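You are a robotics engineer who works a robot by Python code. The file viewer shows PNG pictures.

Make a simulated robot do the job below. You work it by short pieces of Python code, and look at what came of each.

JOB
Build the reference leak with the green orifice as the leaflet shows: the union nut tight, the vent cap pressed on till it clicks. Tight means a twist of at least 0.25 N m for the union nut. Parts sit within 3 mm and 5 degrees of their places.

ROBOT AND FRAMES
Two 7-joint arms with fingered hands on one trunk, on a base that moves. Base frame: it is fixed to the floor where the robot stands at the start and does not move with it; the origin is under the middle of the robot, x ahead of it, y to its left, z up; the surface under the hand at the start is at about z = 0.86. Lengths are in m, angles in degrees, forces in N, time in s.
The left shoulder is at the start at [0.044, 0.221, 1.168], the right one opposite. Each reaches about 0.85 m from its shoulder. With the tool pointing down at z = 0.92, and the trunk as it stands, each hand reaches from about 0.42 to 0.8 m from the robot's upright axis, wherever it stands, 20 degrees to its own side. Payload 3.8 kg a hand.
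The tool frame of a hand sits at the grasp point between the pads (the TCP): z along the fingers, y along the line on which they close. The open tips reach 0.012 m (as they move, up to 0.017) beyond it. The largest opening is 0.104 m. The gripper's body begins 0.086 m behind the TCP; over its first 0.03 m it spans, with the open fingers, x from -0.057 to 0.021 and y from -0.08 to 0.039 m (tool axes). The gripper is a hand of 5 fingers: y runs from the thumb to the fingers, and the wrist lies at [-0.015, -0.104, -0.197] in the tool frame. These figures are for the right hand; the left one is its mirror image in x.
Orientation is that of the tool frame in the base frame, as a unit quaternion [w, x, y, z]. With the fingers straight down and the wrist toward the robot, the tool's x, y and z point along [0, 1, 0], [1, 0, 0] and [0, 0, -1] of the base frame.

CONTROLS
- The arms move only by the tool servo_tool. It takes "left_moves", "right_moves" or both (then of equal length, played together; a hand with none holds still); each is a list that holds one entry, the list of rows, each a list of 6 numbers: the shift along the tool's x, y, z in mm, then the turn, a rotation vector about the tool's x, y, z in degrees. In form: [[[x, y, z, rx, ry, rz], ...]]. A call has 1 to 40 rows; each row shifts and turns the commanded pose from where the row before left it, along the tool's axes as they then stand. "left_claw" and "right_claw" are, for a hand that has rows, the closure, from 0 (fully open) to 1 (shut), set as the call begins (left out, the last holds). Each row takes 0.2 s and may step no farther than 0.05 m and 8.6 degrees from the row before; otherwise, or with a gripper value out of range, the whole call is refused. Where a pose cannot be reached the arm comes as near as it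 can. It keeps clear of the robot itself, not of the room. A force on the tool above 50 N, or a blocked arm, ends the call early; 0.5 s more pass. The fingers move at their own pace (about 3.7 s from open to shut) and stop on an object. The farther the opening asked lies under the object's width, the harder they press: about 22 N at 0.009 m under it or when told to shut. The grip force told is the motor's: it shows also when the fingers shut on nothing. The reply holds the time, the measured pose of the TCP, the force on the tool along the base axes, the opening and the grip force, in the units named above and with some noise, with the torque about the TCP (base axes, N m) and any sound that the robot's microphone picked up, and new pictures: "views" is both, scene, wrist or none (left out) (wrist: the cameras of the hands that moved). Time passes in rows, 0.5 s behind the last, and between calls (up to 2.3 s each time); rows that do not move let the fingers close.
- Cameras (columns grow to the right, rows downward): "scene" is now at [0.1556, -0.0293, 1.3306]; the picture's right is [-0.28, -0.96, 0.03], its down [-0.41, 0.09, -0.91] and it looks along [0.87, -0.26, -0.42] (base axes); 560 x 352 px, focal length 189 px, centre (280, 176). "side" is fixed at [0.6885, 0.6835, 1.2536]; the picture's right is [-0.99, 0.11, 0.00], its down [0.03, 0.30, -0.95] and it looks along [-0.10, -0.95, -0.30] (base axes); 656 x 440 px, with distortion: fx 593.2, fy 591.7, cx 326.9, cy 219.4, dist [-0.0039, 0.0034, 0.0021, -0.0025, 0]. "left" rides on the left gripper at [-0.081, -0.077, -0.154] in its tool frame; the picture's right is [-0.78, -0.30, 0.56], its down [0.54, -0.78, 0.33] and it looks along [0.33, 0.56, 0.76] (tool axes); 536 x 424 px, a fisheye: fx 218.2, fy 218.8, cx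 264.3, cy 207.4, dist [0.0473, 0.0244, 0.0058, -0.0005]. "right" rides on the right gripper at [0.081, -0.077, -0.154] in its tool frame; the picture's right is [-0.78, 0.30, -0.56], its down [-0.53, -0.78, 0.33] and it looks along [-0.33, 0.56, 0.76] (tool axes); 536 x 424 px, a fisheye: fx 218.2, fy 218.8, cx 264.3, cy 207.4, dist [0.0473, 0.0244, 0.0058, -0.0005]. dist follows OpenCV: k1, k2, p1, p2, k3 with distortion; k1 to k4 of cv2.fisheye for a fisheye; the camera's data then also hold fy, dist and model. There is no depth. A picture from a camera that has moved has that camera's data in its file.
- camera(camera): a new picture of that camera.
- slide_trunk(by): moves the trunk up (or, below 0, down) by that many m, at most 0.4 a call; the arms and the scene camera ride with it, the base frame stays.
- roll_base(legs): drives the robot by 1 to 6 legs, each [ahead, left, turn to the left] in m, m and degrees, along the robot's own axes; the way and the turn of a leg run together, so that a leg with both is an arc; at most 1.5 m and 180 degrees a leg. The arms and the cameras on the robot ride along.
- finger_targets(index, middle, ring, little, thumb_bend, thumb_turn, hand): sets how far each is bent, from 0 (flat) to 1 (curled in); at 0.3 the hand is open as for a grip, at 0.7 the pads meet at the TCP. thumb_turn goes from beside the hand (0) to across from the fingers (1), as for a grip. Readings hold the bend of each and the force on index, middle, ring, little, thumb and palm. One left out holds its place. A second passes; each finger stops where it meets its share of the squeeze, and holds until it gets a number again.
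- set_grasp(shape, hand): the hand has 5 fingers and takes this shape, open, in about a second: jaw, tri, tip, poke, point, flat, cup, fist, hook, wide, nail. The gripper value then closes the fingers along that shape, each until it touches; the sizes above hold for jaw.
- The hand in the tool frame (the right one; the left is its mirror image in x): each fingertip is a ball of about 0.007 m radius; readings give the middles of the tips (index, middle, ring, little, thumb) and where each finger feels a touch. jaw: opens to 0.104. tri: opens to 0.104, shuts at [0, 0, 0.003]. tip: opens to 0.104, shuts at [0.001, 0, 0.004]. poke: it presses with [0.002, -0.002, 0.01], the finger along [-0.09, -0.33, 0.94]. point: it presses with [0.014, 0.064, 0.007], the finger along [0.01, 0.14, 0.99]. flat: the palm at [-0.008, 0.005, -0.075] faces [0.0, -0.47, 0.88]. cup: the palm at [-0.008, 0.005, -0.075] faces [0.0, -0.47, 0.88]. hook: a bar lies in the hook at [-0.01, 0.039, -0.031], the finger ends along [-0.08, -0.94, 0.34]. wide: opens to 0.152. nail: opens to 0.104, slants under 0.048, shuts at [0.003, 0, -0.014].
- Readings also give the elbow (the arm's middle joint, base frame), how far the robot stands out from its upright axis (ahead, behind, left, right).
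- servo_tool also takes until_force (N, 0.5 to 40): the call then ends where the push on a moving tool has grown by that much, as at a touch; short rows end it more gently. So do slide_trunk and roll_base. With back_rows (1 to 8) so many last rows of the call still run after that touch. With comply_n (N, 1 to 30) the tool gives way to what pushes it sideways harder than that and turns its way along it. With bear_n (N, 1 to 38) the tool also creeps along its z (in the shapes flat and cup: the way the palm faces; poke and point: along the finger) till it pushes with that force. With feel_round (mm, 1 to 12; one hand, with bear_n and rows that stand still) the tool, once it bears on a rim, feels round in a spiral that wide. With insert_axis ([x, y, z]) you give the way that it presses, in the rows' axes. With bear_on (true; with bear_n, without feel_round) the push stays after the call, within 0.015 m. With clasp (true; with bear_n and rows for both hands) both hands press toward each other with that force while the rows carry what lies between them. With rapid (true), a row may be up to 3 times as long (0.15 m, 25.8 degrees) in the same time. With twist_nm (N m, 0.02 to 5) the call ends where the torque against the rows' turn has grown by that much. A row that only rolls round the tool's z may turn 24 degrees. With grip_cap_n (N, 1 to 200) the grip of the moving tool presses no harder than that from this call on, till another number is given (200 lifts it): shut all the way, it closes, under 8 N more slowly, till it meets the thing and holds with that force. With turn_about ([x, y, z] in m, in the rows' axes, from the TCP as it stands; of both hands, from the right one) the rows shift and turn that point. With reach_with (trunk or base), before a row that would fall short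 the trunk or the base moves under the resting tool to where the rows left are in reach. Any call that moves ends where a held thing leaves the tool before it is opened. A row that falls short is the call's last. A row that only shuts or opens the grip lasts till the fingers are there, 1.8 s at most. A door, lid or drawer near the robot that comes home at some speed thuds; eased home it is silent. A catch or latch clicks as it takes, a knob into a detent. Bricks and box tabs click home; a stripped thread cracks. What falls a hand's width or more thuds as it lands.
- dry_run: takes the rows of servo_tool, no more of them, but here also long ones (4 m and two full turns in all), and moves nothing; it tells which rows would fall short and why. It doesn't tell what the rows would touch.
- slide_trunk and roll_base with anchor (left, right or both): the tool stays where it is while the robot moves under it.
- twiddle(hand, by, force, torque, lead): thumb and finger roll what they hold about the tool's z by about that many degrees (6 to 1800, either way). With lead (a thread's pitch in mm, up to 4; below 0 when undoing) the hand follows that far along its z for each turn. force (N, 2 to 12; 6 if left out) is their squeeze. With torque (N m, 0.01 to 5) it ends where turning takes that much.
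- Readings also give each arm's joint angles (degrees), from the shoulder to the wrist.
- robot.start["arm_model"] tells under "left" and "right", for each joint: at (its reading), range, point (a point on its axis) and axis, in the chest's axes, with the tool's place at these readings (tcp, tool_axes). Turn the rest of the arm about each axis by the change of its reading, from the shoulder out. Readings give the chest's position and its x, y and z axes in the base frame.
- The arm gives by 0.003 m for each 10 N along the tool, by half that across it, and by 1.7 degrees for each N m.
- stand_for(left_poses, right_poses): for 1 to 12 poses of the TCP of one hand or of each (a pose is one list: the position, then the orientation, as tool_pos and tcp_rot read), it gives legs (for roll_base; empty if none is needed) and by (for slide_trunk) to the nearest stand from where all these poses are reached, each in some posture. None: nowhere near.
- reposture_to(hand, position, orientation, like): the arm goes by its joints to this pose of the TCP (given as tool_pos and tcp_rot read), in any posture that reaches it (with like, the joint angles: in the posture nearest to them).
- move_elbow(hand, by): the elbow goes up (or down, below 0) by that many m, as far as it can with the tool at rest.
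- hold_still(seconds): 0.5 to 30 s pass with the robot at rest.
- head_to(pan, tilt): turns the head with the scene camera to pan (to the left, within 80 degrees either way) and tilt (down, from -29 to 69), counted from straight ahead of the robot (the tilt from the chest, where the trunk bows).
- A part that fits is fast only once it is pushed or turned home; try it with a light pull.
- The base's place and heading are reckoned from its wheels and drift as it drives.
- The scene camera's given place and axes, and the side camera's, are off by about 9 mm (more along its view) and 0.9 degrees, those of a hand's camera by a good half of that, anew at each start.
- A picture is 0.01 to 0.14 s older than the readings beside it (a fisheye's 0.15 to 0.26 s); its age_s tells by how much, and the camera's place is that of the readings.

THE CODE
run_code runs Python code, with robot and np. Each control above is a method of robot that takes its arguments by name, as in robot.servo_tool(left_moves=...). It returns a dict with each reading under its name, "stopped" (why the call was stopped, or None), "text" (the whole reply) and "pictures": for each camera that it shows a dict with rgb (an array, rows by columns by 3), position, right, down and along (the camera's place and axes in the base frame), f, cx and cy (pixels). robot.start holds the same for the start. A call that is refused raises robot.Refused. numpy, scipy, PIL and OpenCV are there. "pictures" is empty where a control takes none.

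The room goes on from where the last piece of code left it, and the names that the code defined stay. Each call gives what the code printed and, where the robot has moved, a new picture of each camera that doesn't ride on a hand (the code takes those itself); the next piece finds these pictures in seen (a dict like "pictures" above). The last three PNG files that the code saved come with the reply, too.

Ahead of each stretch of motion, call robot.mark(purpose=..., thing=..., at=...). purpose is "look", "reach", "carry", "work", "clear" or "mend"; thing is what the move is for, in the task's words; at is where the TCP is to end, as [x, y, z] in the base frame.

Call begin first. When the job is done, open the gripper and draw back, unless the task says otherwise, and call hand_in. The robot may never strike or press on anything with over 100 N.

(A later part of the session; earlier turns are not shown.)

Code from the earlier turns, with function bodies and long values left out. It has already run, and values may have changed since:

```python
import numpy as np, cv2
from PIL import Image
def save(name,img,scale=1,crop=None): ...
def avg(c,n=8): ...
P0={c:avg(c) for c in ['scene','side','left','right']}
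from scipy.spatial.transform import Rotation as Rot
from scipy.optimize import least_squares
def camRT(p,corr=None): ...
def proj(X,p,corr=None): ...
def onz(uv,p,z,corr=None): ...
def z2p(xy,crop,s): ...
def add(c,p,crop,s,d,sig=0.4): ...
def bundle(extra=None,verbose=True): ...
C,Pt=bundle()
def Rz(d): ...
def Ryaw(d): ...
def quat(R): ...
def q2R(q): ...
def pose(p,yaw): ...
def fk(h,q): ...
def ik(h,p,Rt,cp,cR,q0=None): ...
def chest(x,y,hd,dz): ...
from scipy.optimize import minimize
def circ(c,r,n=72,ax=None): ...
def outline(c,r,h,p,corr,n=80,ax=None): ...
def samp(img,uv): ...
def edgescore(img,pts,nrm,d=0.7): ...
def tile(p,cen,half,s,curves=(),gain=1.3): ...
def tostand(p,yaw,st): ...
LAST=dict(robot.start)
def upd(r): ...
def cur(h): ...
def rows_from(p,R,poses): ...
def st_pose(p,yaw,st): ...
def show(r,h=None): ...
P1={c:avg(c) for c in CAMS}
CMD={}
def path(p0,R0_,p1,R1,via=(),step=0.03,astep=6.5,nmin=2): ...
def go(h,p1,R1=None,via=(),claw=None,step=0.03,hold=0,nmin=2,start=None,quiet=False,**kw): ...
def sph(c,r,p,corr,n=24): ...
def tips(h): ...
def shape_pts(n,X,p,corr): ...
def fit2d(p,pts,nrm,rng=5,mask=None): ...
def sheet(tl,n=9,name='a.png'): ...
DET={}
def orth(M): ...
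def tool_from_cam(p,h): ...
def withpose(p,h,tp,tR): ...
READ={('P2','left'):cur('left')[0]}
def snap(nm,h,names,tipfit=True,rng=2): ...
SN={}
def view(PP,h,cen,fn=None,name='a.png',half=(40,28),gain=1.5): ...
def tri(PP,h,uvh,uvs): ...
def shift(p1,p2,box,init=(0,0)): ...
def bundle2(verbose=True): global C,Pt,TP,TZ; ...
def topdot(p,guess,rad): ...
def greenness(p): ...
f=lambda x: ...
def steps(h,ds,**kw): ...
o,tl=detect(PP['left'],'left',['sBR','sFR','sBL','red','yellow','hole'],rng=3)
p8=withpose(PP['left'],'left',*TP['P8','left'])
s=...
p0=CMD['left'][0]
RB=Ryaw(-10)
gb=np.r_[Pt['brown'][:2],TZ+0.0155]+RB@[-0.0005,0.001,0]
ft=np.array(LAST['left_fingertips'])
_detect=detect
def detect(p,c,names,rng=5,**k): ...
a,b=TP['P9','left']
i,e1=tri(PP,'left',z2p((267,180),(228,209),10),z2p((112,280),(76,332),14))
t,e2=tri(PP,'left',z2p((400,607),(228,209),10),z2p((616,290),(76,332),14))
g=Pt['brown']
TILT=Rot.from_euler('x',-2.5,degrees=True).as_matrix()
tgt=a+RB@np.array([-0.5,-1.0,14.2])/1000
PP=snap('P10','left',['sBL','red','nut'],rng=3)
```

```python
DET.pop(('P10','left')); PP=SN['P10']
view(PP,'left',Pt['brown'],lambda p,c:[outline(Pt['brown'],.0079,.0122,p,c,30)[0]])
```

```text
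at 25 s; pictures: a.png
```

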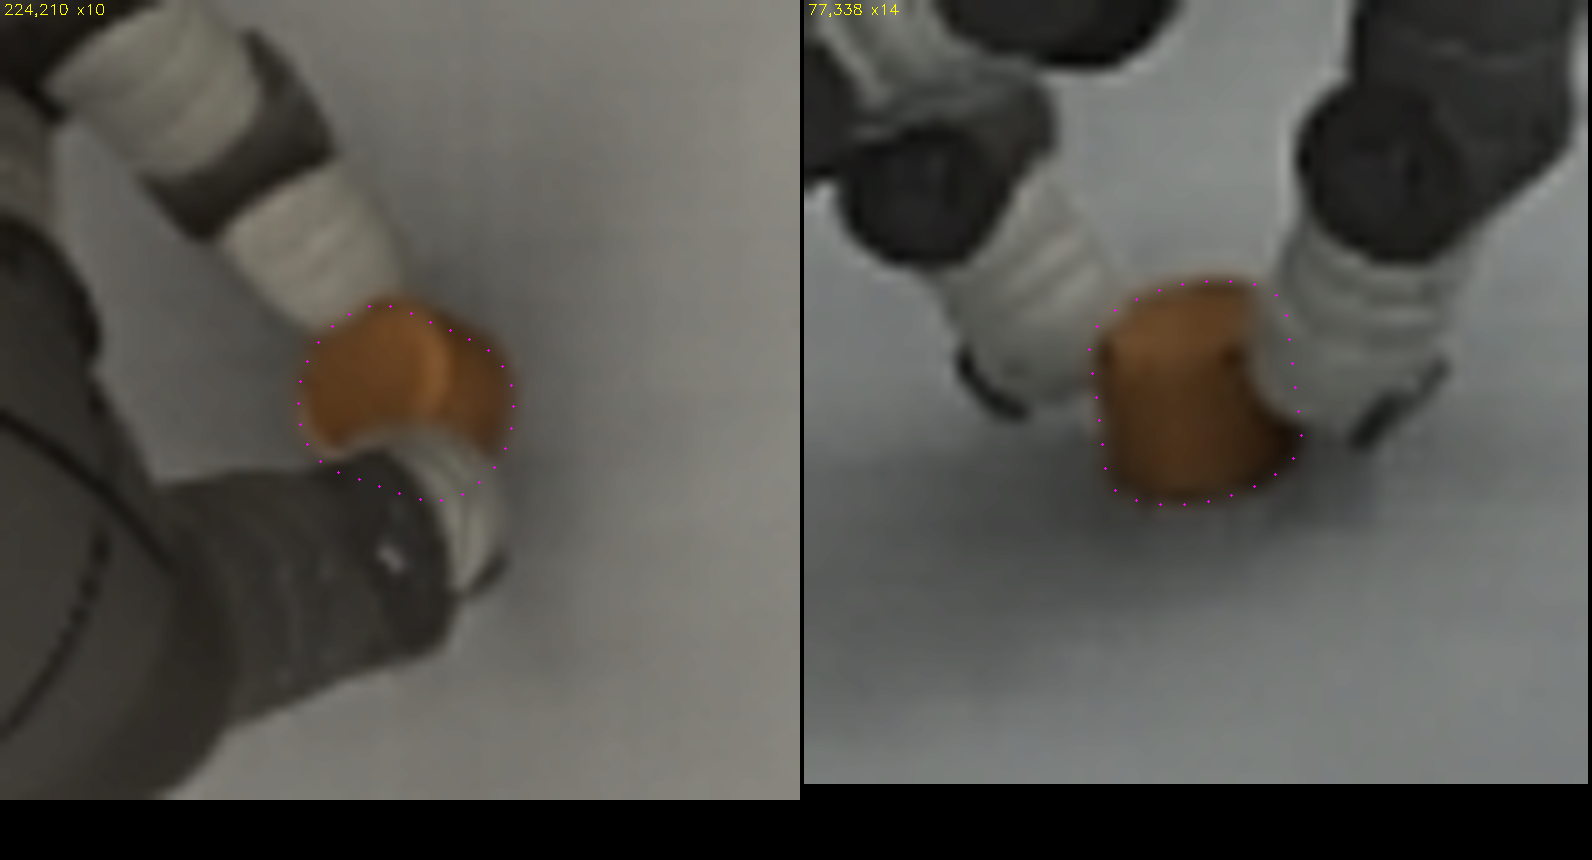

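```python
p0,R_=CMD['left']; bin_=R_.T@(Pt['brown']-p0); print(bin_*1000)
RH=Ryaw(-25)@TILT; tgtH=Pt['hole']+[0,0,.0061+.006]-RH@bin_
robot.mark(purpose='carry',thing='brown filter',at=list(tgtH))
r=steps('left',[[0,0,4],[0,0,6]])
PP={c:avg(c) for c in ['left','side']}; SN['P11']=PP
view(PP,'left',Pt['brown']+[0,0,.01],lambda p,c:[outline(Pt['brown']+[0,0,.01],.0079,.0122,p,c,30)[0]])
```

```text
[ 0.7547 -0.8495  9.4824]
stopped: None
time_s: 25.5
left_tool_pos: [0.8808, 0.0389, 0.886]
left_tcp_rot: [0.018, 0.767, 0.642, 0.015]
left_force: [1.2, -0.8, 0.0]
left_wrist_torque: [0.0, 0.01, 0.02]
left_gripper_width: 0.0107
left_finger_force: 5.9
left_shape: tip
left_bend: [0.65, 1.0, 1.0, 1.0, 0.65, 1.0]
left_finger forces: [5.2, 0.0, 0.0, 0.1, 5.3, 0.1]
left_fingertips: [[-0.0011, 0.0124, 0.0036], [0.0092, -0.0015, -0.0584], [0.0253, -0.0043, -0.0648], [0.0364, -0.005, -0.0704], [0.0, -0.0141, 0.0029]]
left_touch: [[-0.0011, 0.0064, 0.0043], -, -, -, [0.0003, -0.0087, 0.0039]]
left_joint angles: [66.1, 37.4, -54.6, 71.3, 41.5, -61.7, 33.6]
left_elbow: [0.5004, 0.2603, 1.0571]
left joints allow a turn about the tool's z of: [60.0, -80.0]
robot x, y, heading: [0.1483, -0.0378, -14.5]
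chest position: [0.1542, -0.0394, 1.173]
planned end [0.8808 0.0384 0.8856]
at 25 s; pictures: scene, side, a.png
```

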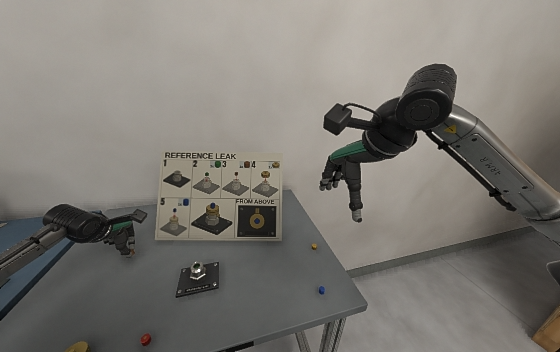

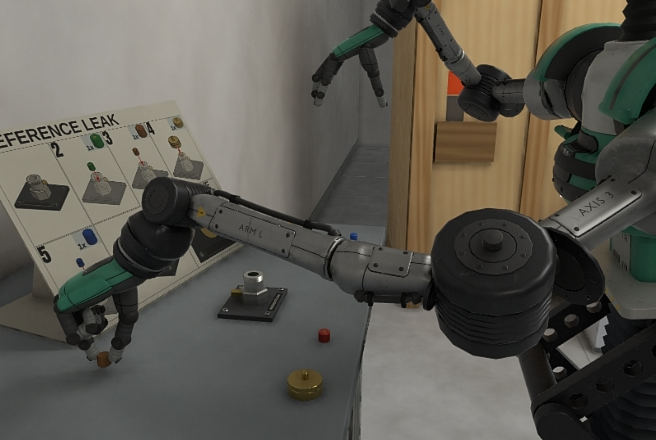

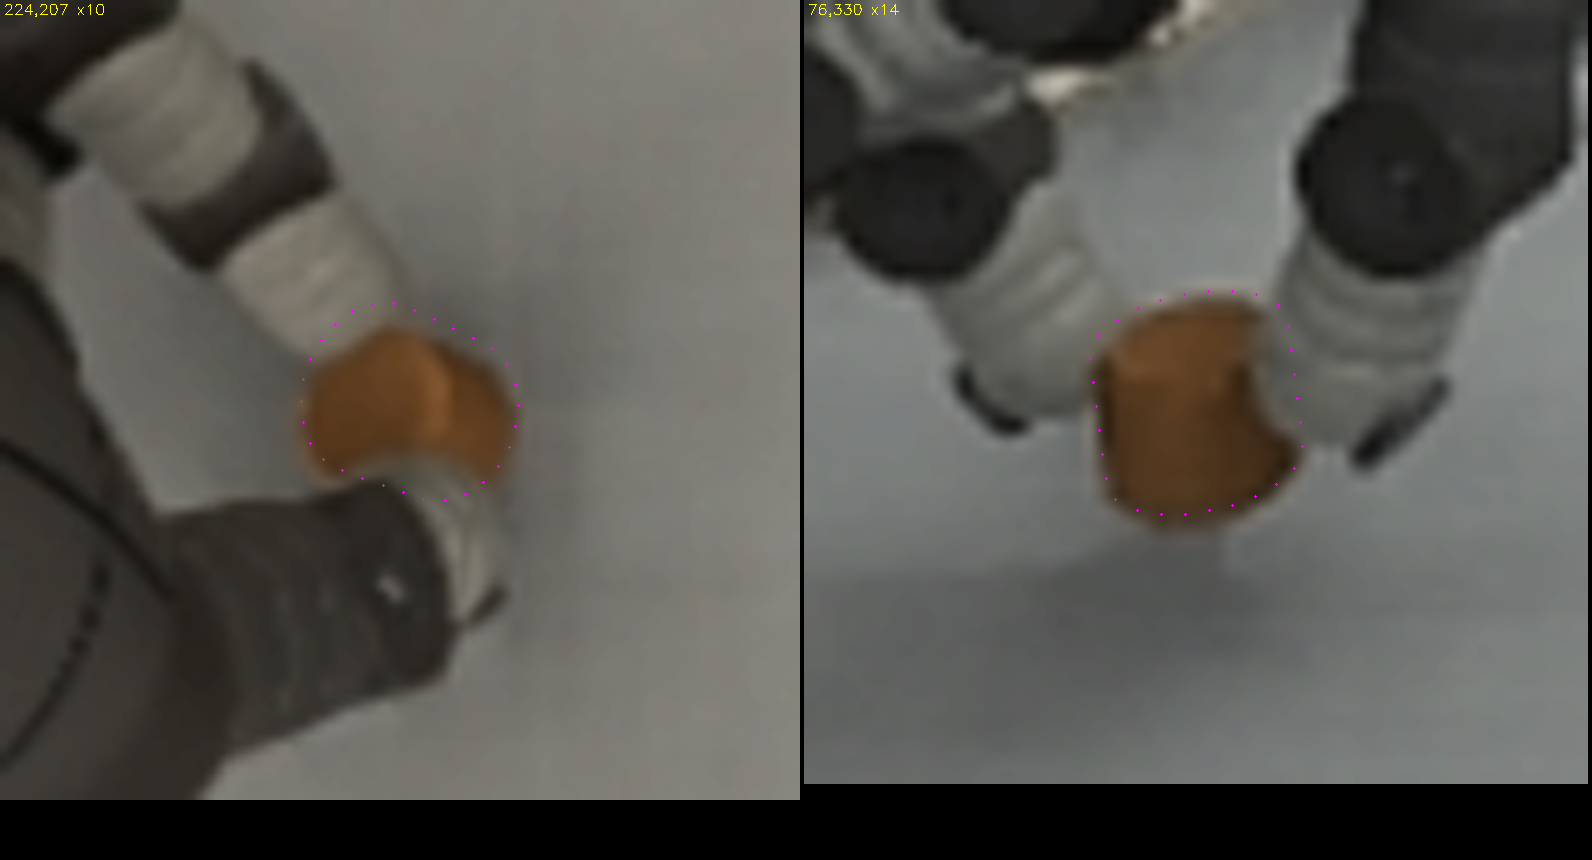

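```python
p0,R_=CMD['left']
r=go('left',tgtH,RH,via=[p0+[-0.01,0,0.075],tgtH+[0,0,0.035]],step=0.025,hold=2)
PP=snap('P12','left',['sBR','sFR','red','yellow'],rng=3)
a,b=TP['P12','left']; G=a+b@bin_; print('kin',(G-Pt['hole'])*1000)
def colourness(p,w,top):
    im=p['rgb'].astype(float); v=(im@np.array(w,float))/(im.sum(2)+30); return np.repeat(np.clip(v,0,top)[...,None]*65/top,3,2)
def fitpart(PQ,G,r,h,w,top):
    ims={c:colourness(PQ[c],w,top) for c in PQ}; rg={c:PQ[c]['rgb'].astype(float) for c in PQ}
    def f(x):
        t=0
        for c in PQ:
            ol=outline(G+x/1e3,r,h,PQ[c],C[c]); t-=np.sqrt(edgescore(ims[c],*ol,1)).mean()+np.sqrt(edgescore(rg[c],*ol,.8)).mean()
        return t
    s=minimize(f,np.zeros(3),method='Nelder-Mead',options=dict(initial_simplex=np.vstack([np.zeros(3),np.eye(3)*.7]))); return G+s.x/1e3
G2=fitpart(PP,G,.0079,.0122,[1,0,-1],.25); print('edge',(G2-Pt['hole'])*1000)
print('slip',shift(SN['P10']['left'],PP['left'],(250,236,272,253)))
view(PP,'left',G,lambda p,c:[outline(G2,.0079,.0122,p,c,30)[0],proj(circ(Pt['hole'],.0083,24),p,c),proj(circ(Pt['hole'],.0135,36),p,c)],half=(28,20))
```

```text
stopped: None
time_s: 29.1
left_tool_pos: [0.7031, -0.1209, 0.9315]
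left_tcp_rot: [0.019, 0.844, 0.535, 0.013]
left_force: [0.0, 0.4, -1.3]
left_mean force: [0.05, 0.2, -0.41]
left_wrist_torque: [-0.02, 0.01, 0.03]
left_gripper_width: 0.0106
left_finger_force: 6.1
left_shape: tip
left_bend: [0.65, 1.0, 1.0, 1.0, 0.65, 1.0]
left_finger forces: [5.3, 0.0, 0.1, 0.1, 5.3, 0.0]
left_fingertips: [[-0.0011, 0.0124, 0.0036], [0.0092, -0.0015, -0.0584], [0.0253, -0.0043, -0.0648], [0.0364, -0.005, -0.0704], [0.0, -0.0141, 0.0029]]
left_touch: [[-0.0015, 0.0068, 0.0043], -, -, -, [-0.0004, -0.0088, 0.004]]
left_joint angles: [65.3, 33.9, -60.9, 105.3, 36.8, -79.6, 49.5]
left_elbow: [0.5024, 0.2418, 1.0477]
left joints allow a turn about the tool's z of: [150.0, -150.0]
robot x, y, heading: [0.1483, -0.0378, -14.5]
chest position: [0.1542, -0.0394, 1.173]
target [ 0.7042 -0.1218  0.9312] err mm [-1.0628  0.8703  0.2848] rot err [-0.1381  0.0809  0.2617]
fit TCP [ 0.7026 -0.1223  0.9311] read [ 0.7031 -0.1209  0.9315] cam [ 0.7027 -0.123   0.9315]
kin [-1.5733 -0.4792 11.8423]
edge [-1.6095 -0.4171 10.123 ]
slip [ 0.8902 -0.6024  0.8345]
at 29 s; pictures: scene, side, c.png, a.png
```

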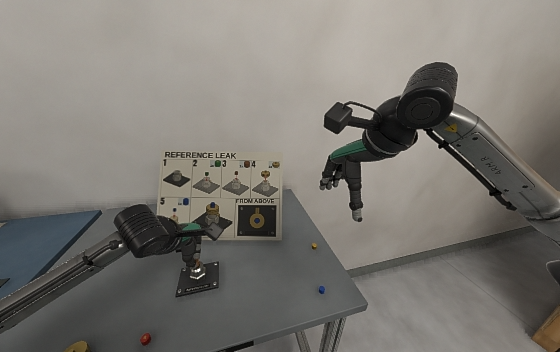

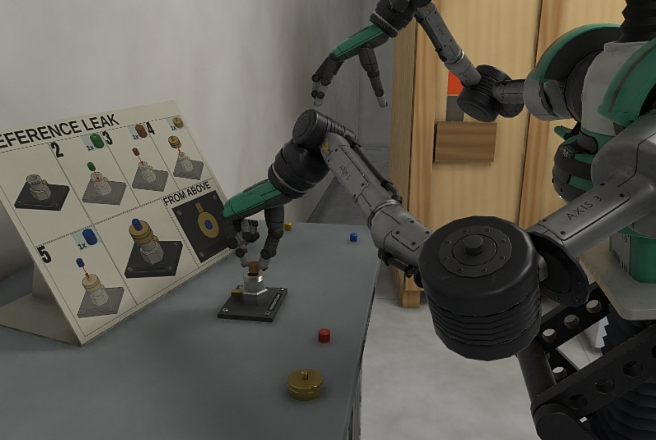

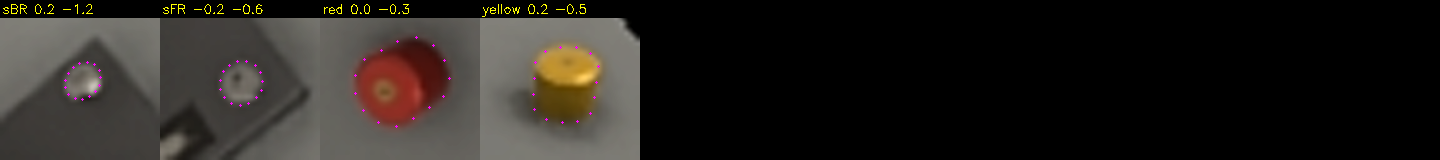

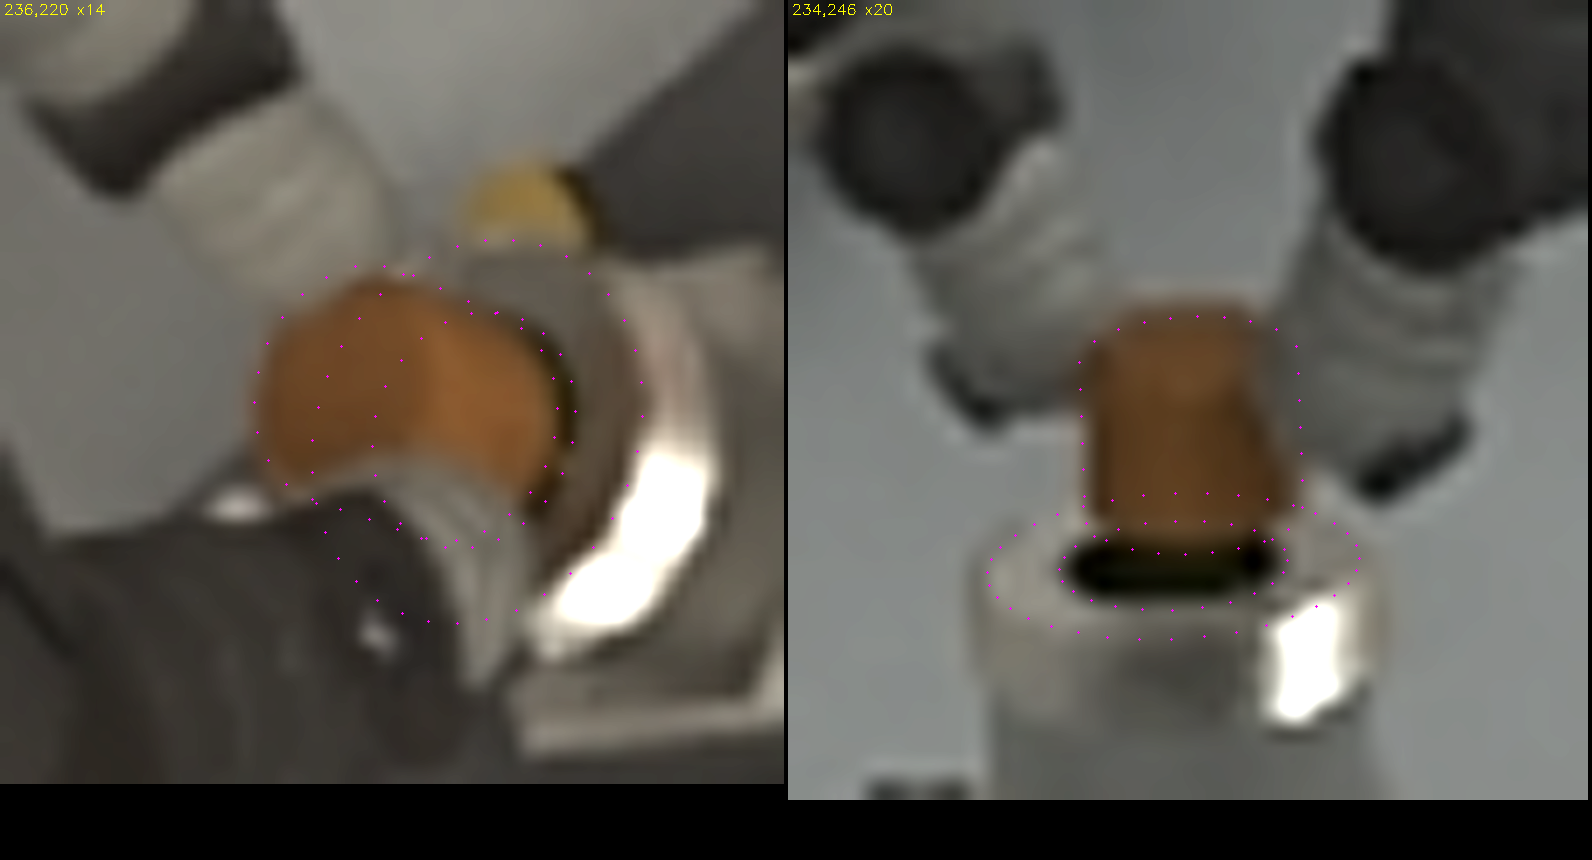

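```python
r=steps('left',[[1.0,.5,-1.5],[.5,.3,-1.5],[0,0,0],[0,0,0]])
PP=snap('P13','left',['sBR','sFR','red','yellow'],rng=3)
a,b=TP['P13','left']; G=a+b@bin_; print('kin',(G-Pt['hole'])*1000)
G2=fitpart(PP,G,.0079,.0126,[1,0,-1],.25); print('edge',(G2-Pt['hole'])*1000)
print('thumb shift in side',shift(SN['P12']['side'],PP['side'],(260,236,282,258),init=(-1,2)))
view(PP,'left',G,lambda p,c:[outline(G2,.0079,.0126,p,c,30)[0],proj(circ(Pt['hole'],.0083,24),p,c),proj(circ(Pt['hole'],.0135,36),p,c)],half=(28,20))
```

```text
stopped: None
time_s: 30.0
left_tool_pos: [0.7046, -0.1189, 0.928]
left_tcp_rot: [0.02, 0.844, 0.536, 0.012]
left_force: [0.1, 0.3, 0.6]
left_mean force: [0.02, -0.31, -0.05]
left_wrist_torque: [0.01, 0.0, 0.0]
left_gripper_width: 0.0106
left_finger_force: 6.0
left_shape: tip
left_bend: [0.65, 1.0, 1.0, 1.0, 0.65, 1.0]
left_finger forces: [5.2, 0.0, 0.0, 0.0, 5.3, 0.0]
left_fingertips: [[-0.0011, 0.0124, 0.0036], [0.0092, -0.0015, -0.0584], [0.0253, -0.0043, -0.0648], [0.0364, -0.005, -0.0704], [0.0, -0.0141, 0.0029]]
left_touch: [[-0.0014, 0.0076, 0.0045], -, -, -, [0.0001, -0.0089, 0.0039]]
left_joint angles: [65.1, 33.9, -61.0, 104.8, 36.6, -79.1, 49.2]
left_elbow: [0.5056, 0.244, 1.0446]
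left joints allow a turn about the tool's z of: [140.0, -140.0]
robot x, y, heading: [0.1483, -0.0378, -14.5]
chest position: [0.1542, -0.0395, 1.173]
planned end [ 0.7057 -0.121   0.9282]
fit TCP [ 0.7049 -0.1212  0.9281] read [ 0.7046 -0.1189  0.928 ] cam [ 0.7043 -0.1216  0.928 ]
kin [0.7548 0.5446 8.9477]
edge [0.615  0.8974 6.8424]
thumb shift in side [-1.3998  2.04    1.0115]
at 30 s; pictures: scene, side, c.png, a.png
```

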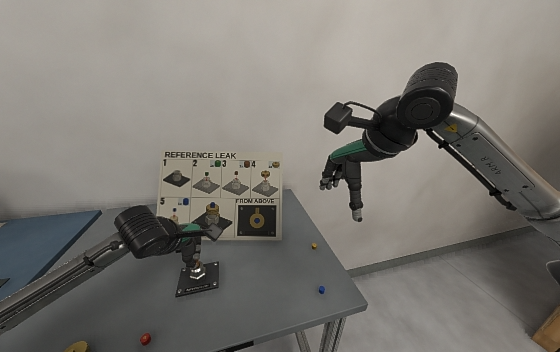

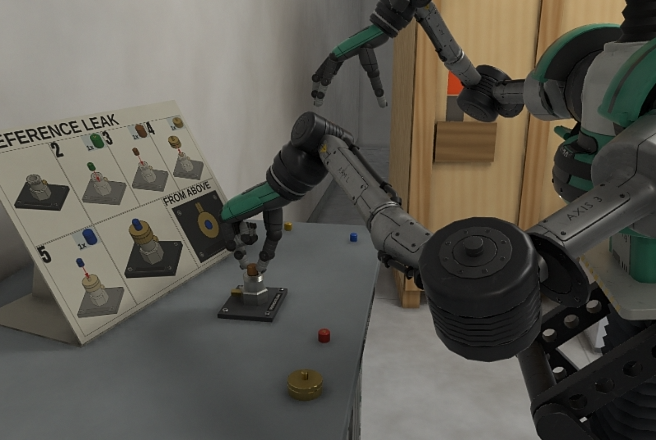

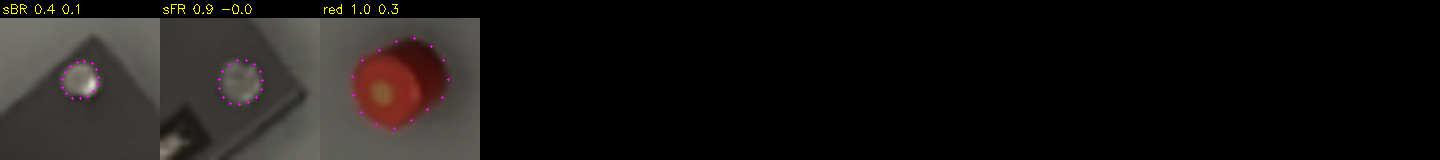

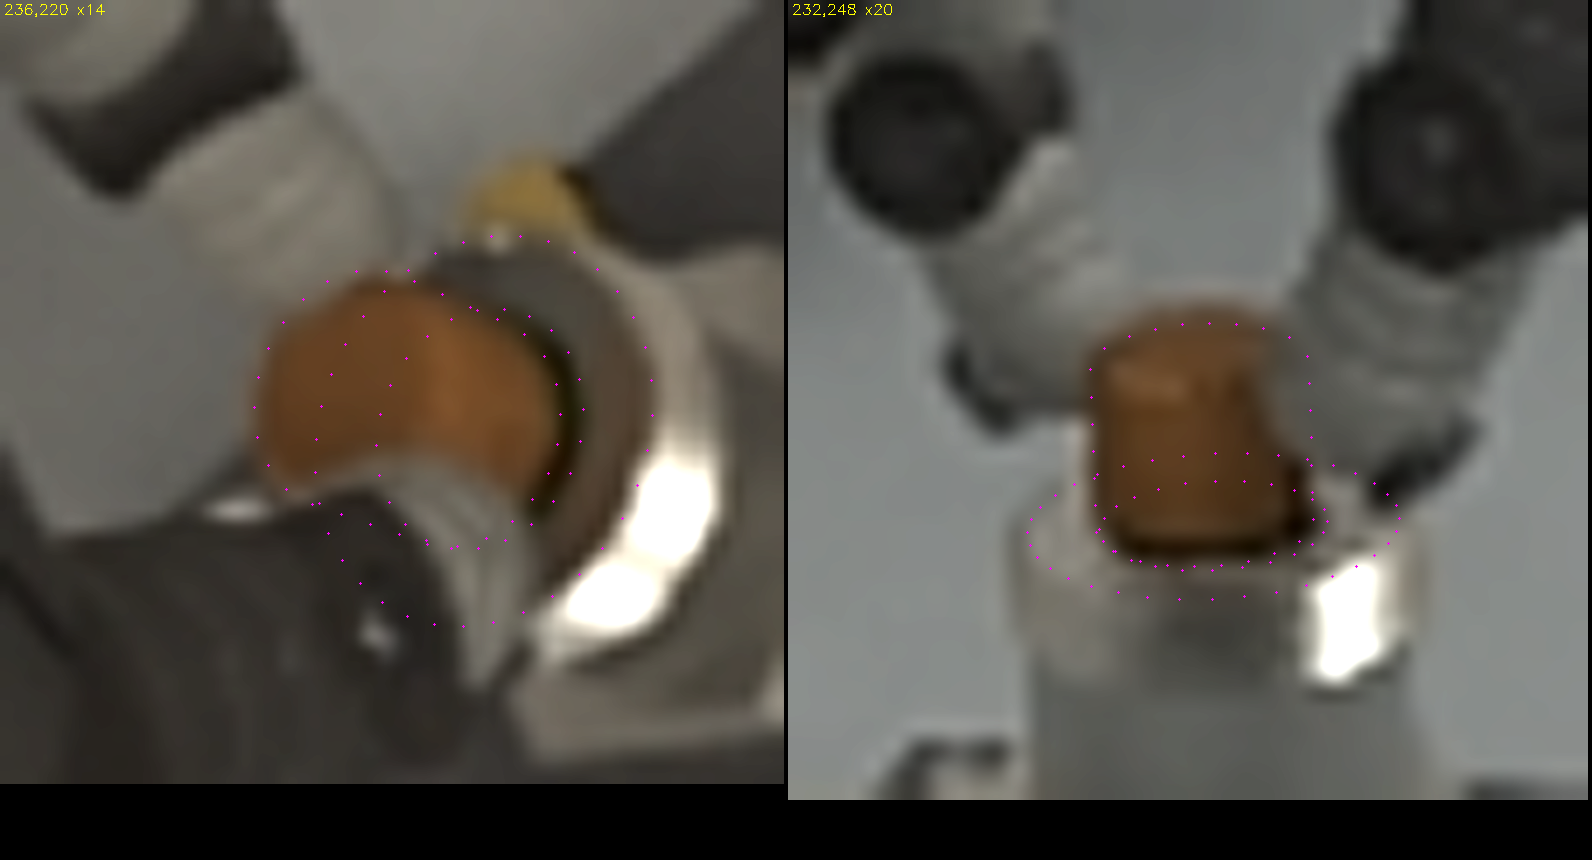

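```python
r=steps('left',[[-.4,-.2,-.8]]+[[0,0,-.55]]*9+[[0,0,0]]*2,until_force=1.5)
PP={c:avg(c) for c in ['left','side']}; SN['P14']=PP
print('thumb shift in side',shift(SN['P13']['side'],PP['side'],(259,238,281,260),init=(0,3)))
print('part in hand',shift(SN['P13']['left'],PP['left'],(250,238,266,253)))
view(PP,'left',Pt['hole']+[0,0,.005],None,half=(28,20),gain=2)
```

```text
stopped: stopped in row 9 (left hand): the force on the tool changed by as much as was asked; the commanded pose now lies on the row's line, as far along as the tool got
time_s: 32.4
left_tool_pos: [0.7054, -0.1209, 0.925]
left_tcp_rot: [0.02, 0.844, 0.536, 0.012]
left_force: [-1.1, -0.2, 0.2]
left_wrist_torque: [0.0, 0.02, 0.02]
left_gripper_width: 0.0106
left_finger_force: 6.5
left_shape: tip
left_bend: [0.65, 1.0, 1.0, 1.0, 0.65, 1.0]
left_finger forces: [5.1, 0.1, 0.0, 0.0, 5.5, 0.0]
left_fingertips: [[-0.0011, 0.0124, 0.0036], [0.0092, -0.0015, -0.0584], [0.0253, -0.0043, -0.0648], [0.0364, -0.005, -0.0704], [0.0, -0.0141, 0.0029]]
left_touch: [[-0.001, 0.0075, 0.0034], -, -, -, [0.0002, -0.0094, 0.0046]]
left_joint angles: [64.8, 33.7, -61.1, 104.6, 36.3, -78.8, 49.3]
left_elbow: [0.5044, 0.2405, 1.0439]
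left joints allow a turn about the tool's z of: [140.0, -140.0]
robot x, y, heading: [0.1483, -0.0378, -14.5]
chest position: [0.1541, -0.0394, 1.173]
stopped in row 9 (left hand): the force on the tool changed by as much as was asked; the commanded pose now lies on the row's line, as far along as the tool got
planned end [ 0.7053 -0.1212  0.9225]
thumb shift in side [0.1647 1.6526 0.9951]
part in hand [-0.2926  0.1297  0.9668]
at 32 s; pictures: scene, side, a.png
```

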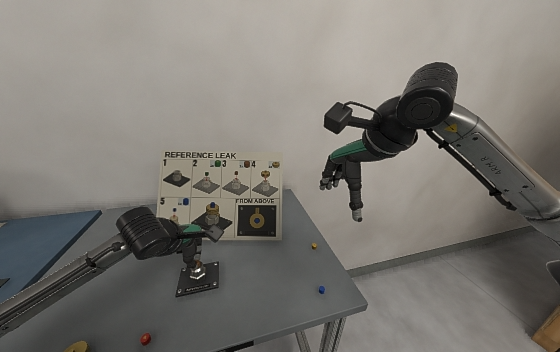

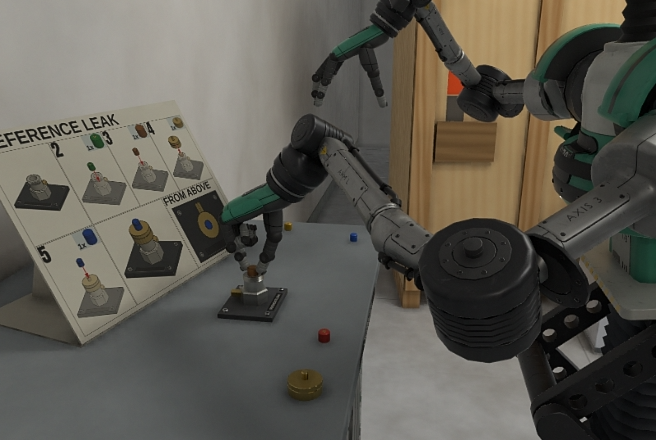

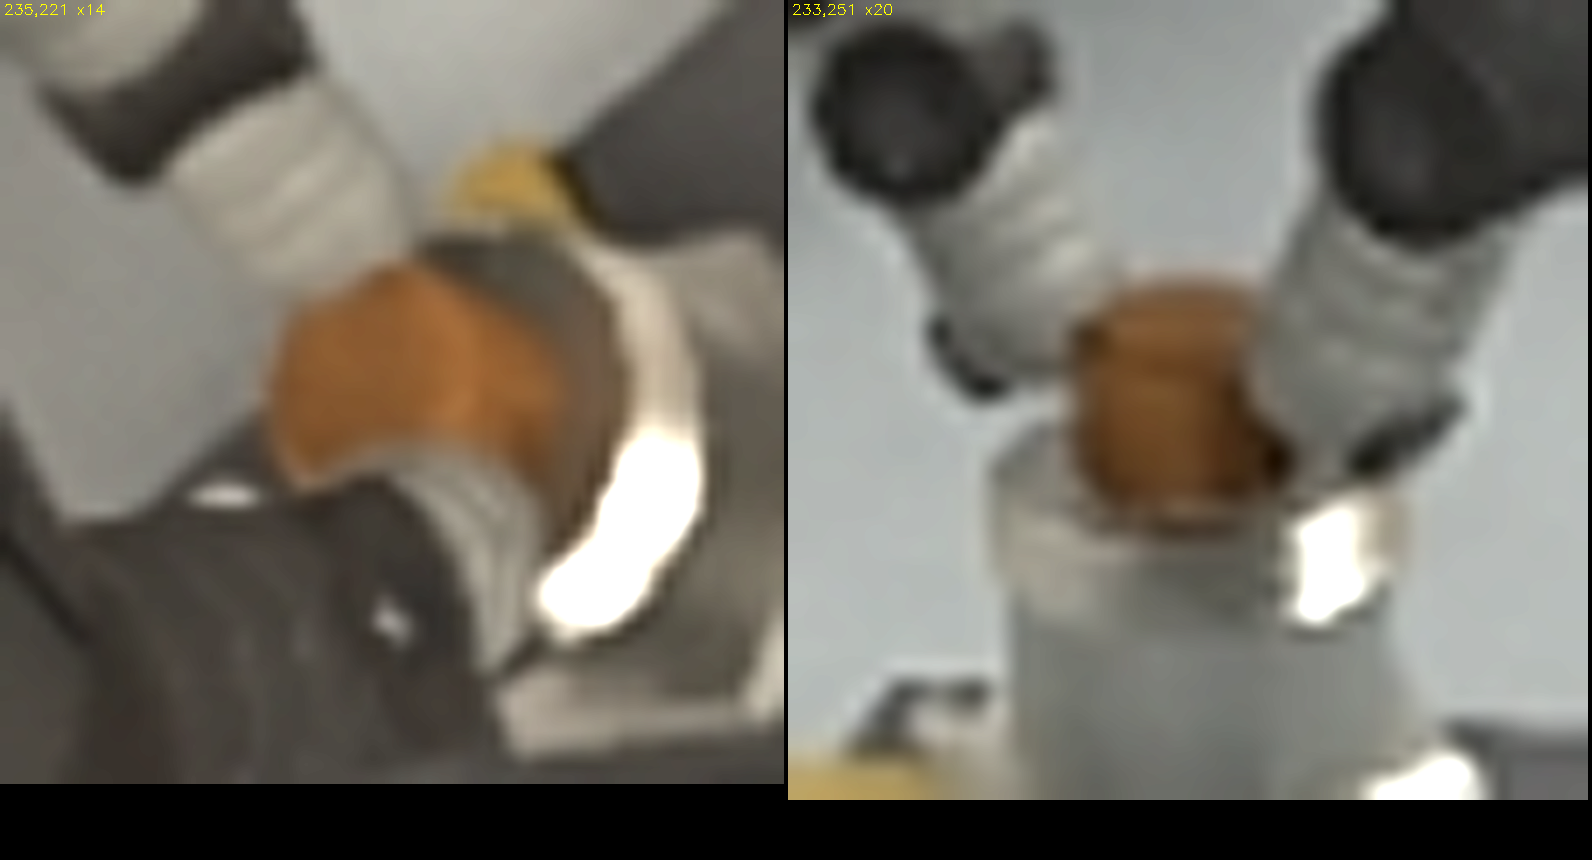

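```python
PP=snap('P14','left',['sBR','sFR','red','yellow'],rng=3)
a,b=TP['P14','left']; G=a+b@bin_; print('kin',(G-Pt['hole'])*1000)
G2=fitpart(PP,G,.0079,.0126,[1,0,-1],.25); print('edge',(G2-Pt['hole'])*1000)
a7=None
o,tl=detect(SN['P7']['left'],'left',['sBR','sFR','red','yellow'],rng=3); DET['P7','left']=(SN['P7']['left'],o); bundle2(False)
a7,b7=TP['P7','left']; a4,b4=TP['P4','left']; print('green when in',(a7+b7@b4.T@(Pt['green']-a4)-Pt['hole'])*1000)
Gi=Pt['hole']+[0,0,.006]
view(PP,'left',G,lambda p,c:[outline(Gi,.0079,.0126,p,c,40)[0],proj(circ(Pt['hole'],.0135,36),p,c)],half=(22,16),gain=2)
Pr={c:avg(c) for c in ['right','scene']}
Image.fromarray(np.hstack([tile(Pr[c],proj(G,Pr[c],C[c])[0],20,16,gain=1.7) for c in Pr])).save('b.png')
```

```text
fit TCP [ 0.7048 -0.1225  0.925 ] read [ 0.7054 -0.1209  0.925 ] cam [ 0.7037 -0.1226  0.9252]
kin [ 0.6781 -0.7931  5.9632]
edge [ 0.5049 -0.2719  4.155 ]
green when in [ 0.2392 -0.0792  4.3812]
at 32 s; pictures: c.png, a.png, b.png
```

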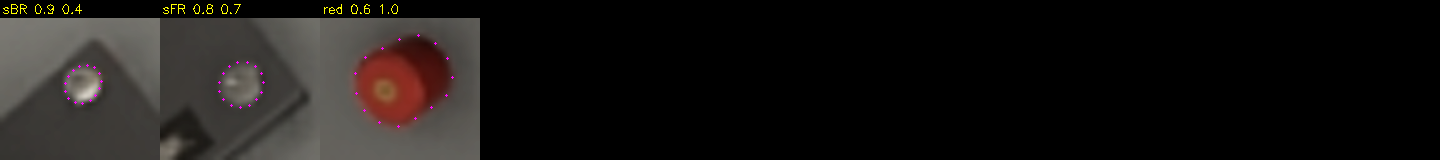

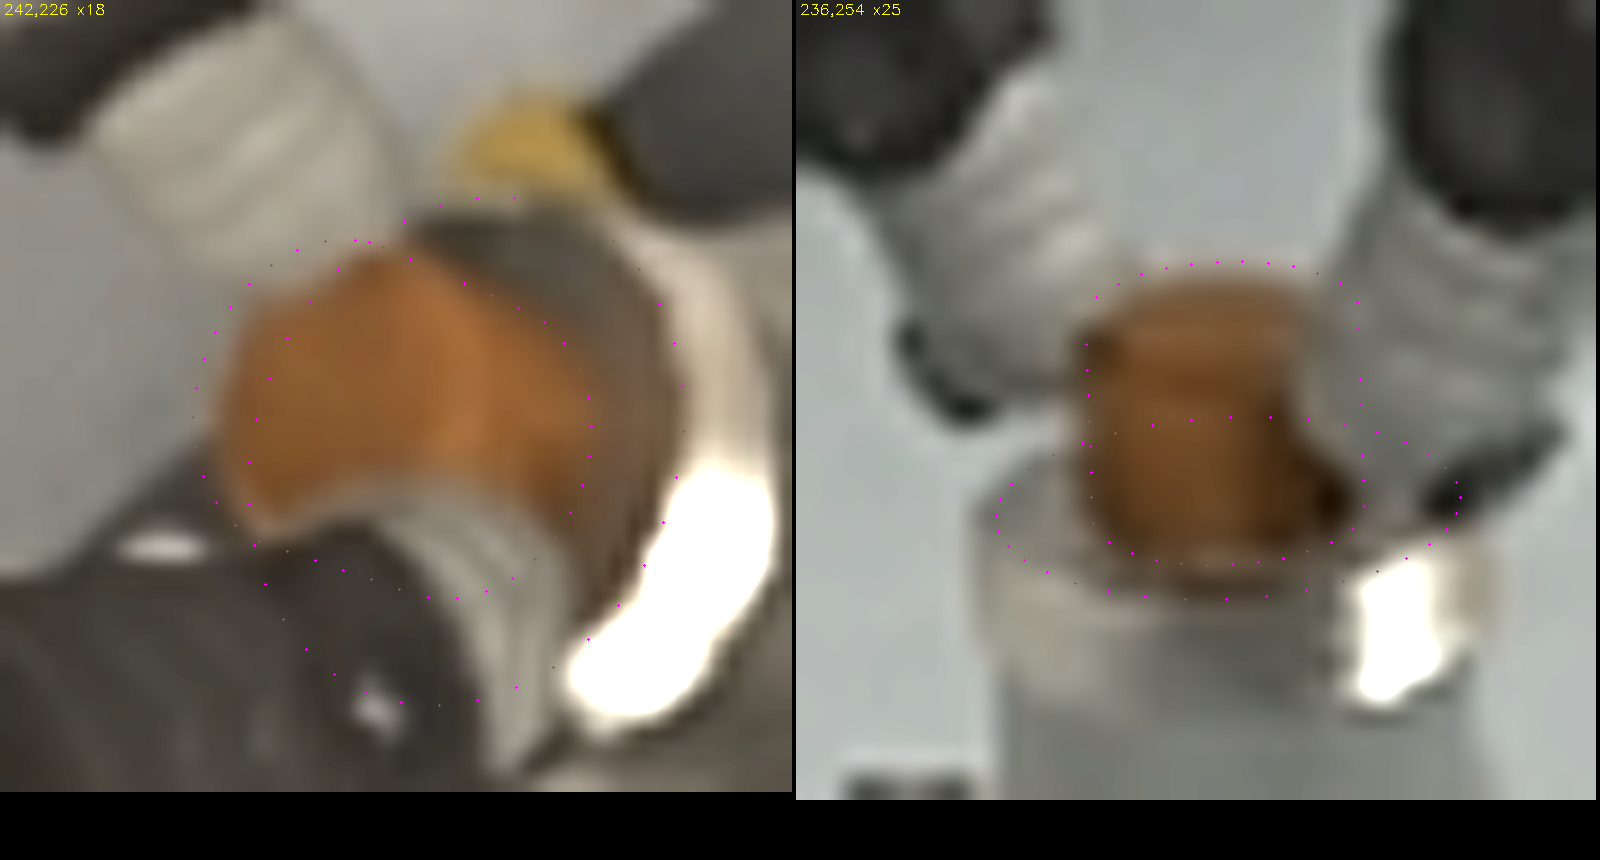

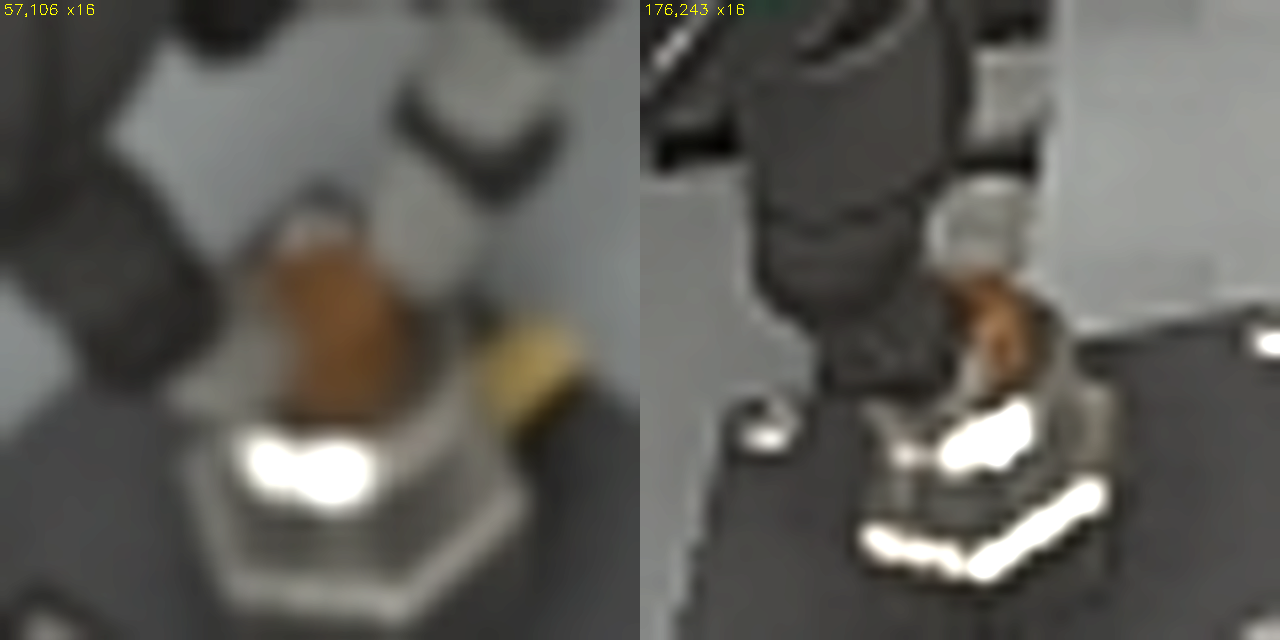

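```python
CMD['left']=(TP['P14','left'][0].copy(),RH)
r=steps('left',[[-.6,.6,0],[0,0,-.2]]+[[0,0,-.5]]*8+[[0,0,0]]*2,until_force=2)
PP=snap('P15','left',['sBR','sFR','red','yellow'],rng=3)
a,b=TP['P15','left']; G=a+b@bin_; print('kin',(G-Pt['hole'])*1000)
print('thumb shift in side',shift(SN['P14']['side'],PP['side'],(259,240,281,262),init=(0,1)))
print('part in hand',shift(SN['P14']['left'],PP['left'],(250,238,266,253)))
view(PP,'left',Pt['hole']+[0,0,.005],None,half=(28,20),gain=2)
```

```text
stopped: None
time_s: 35.0
left_tool_pos: [0.7044, -0.121, 0.9199]
left_tcp_rot: [0.02, 0.844, 0.536, 0.013]
left_force: [0.3, 0.1, 2.0]
left_mean force: [0.51, -0.06, 1.66]
left_wrist_torque: [0.02, 0.02, 0.0]
left_gripper_width: 0.0102
left_finger_force: 6.3
left_shape: tip
left_bend: [0.65, 1.0, 1.0, 1.0, 0.65, 1.0]
left_finger forces: [5.9, 0.1, 0.1, 0.0, 6.6, 0.0]
left_fingertips: [[-0.0011, 0.0124, 0.0036], [0.0092, -0.0015, -0.0584], [0.0253, -0.0043, -0.0648], [0.0364, -0.005, -0.0704], [0.0, -0.0141, 0.0029]]
left_touch: [[-0.0014, 0.008, 0.005], -, -, -, [0.0005, -0.0093, 0.0052]]
left_joint angles: [64.4, 33.9, -61.2, 104.7, 35.9, -78.4, 49.4]
left_elbow: [0.4995, 0.2455, 1.04]
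left joints allow a turn about the tool's z of: [150.0, -150.0]
robot x, y, heading: [0.1483, -0.0378, -14.5]
chest position: [0.154, -0.0395, 1.173]
planned end [ 0.7043 -0.1219  0.9209]
fit TCP [ 0.7045 -0.1215  0.9214] read [ 0.7044 -0.121   0.9199] cam [ 0.7052 -0.122   0.9214]
kin [0.2518 0.2066 2.2922]
thumb shift in side [0.2791 2.4768 1.0013]
part in hand [-0.4648 -0.4313  1.0036]
at 35 s; pictures: scene, side, c.png, a.png
```

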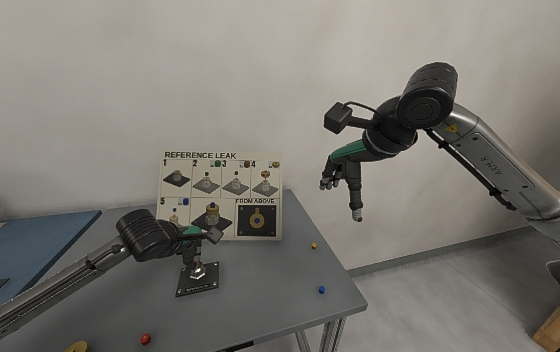

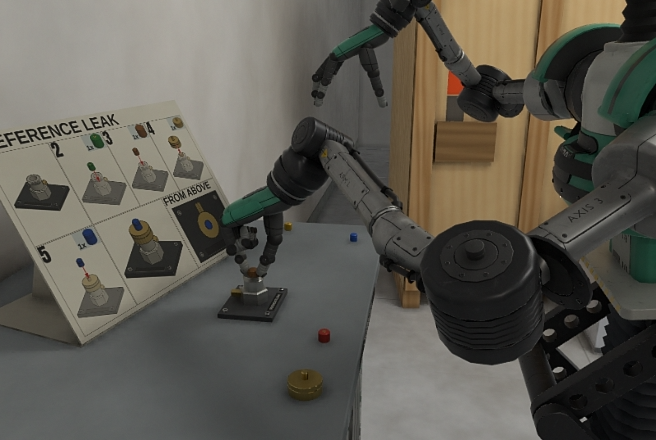

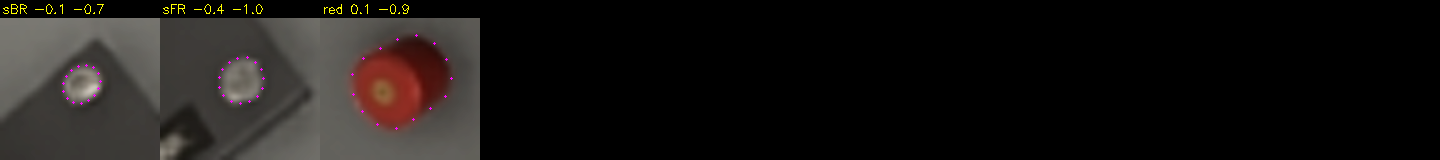

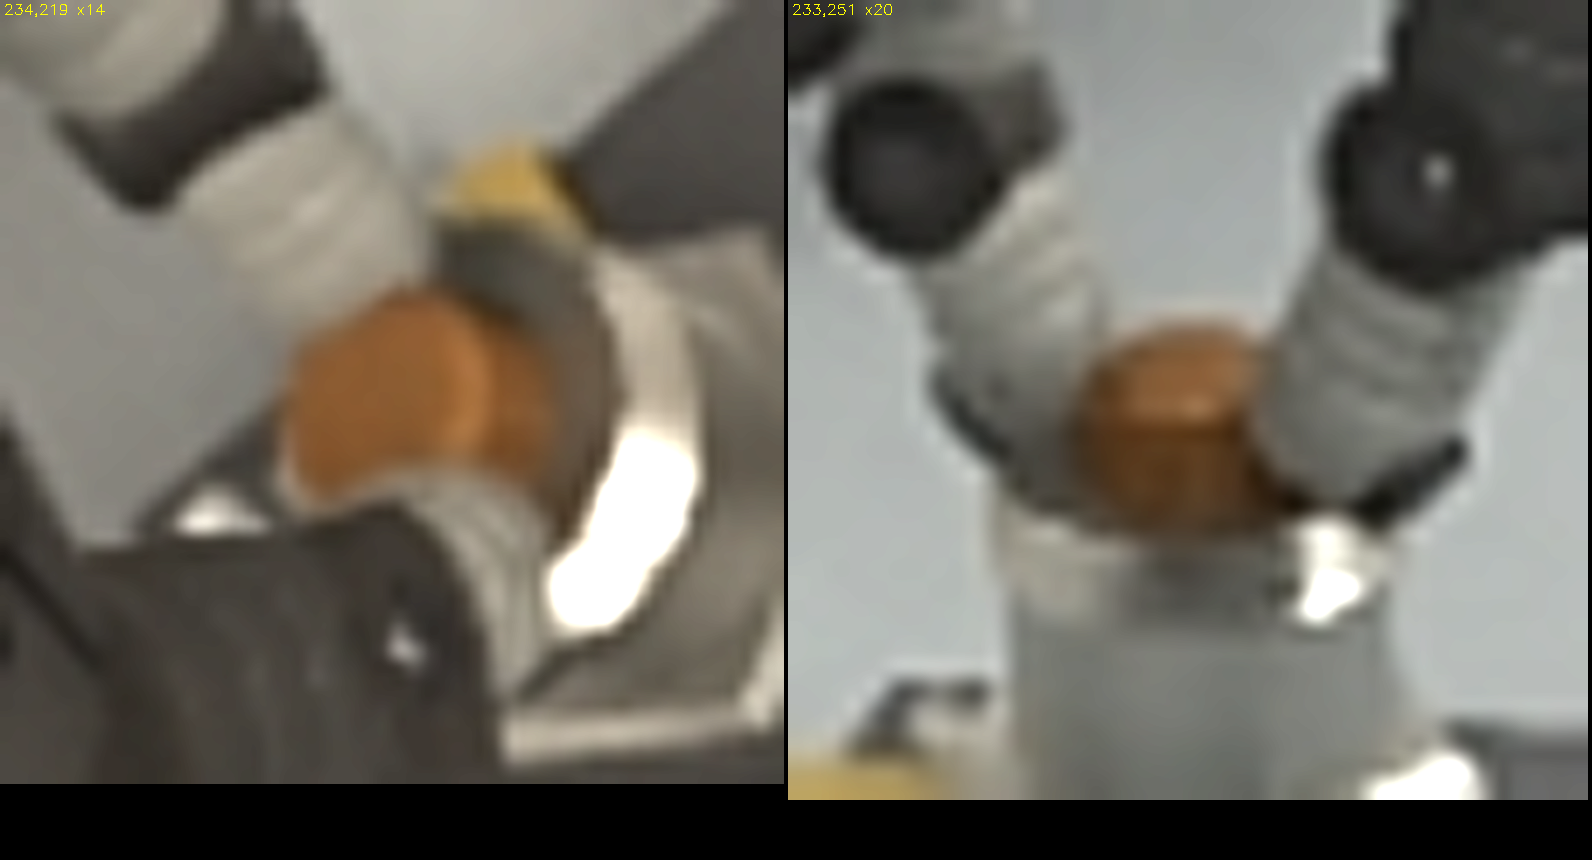

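```python
robot.mark(purpose='clear',thing='brown filter',at=list(CMD['left'][0]+[0,0,0.001]))
r=steps('left',[[0,0,.5],[0,0,.5],[0,0,0]],claw=0.76)
PP=snap('P16','left',['sBR','sFR','red','yellow'],rng=3)
Gi=Pt['hole']+[0,0,.0036]
view(PP,'left',Pt['hole']+[0,0,.003],lambda p,c:[proj(circ(Gi,.0079,24),p,c)],half=(28,20),gain=1.8)
```

```text
stopped: None
time_s: 36.8
left_tool_pos: [0.7039, -0.1212, 0.9226]
left_tcp_rot: [0.02, 0.844, 0.536, 0.013]
left_force: [0.4, 0.5, 0.5]
left_wrist_torque: [-0.03, -0.01, -0.02]
left_gripper_width: 0.0236
left_finger_force: 0.1
left_shape: tip
left_bend: [0.59, 0.93, 0.95, 0.96, 0.6, 1.0]
left_finger forces: [0.0, 0.0, 0.0, 0.0, 0.0, 0.0]
left_fingertips: [[-0.0001, 0.0195, 0.0045], [0.0074, -0.0043, -0.0474], [0.0251, -0.0076, -0.055], [0.0362, -0.0076, -0.0615], [0.0003, -0.0204, 0.0027]]
left_joint angles: [64.5, 33.9, -61.1, 104.7, 36.0, -78.5, 49.3]
left_elbow: [0.5041, 0.2444, 1.044]
left joints allow a turn about the tool's z of: [140.0, -150.0]
robot x, y, heading: [0.1483, -0.0378, -14.5]
chest position: [0.1541, -0.0395, 1.173]
planned end [ 0.7043 -0.1219  0.9219]
fit TCP [ 0.7049 -0.1215  0.9226] read [ 0.7039 -0.1212  0.9226] cam [ 0.7058 -0.1215  0.9226]
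at 37 s; pictures: scene, side, c.png, a.png
```

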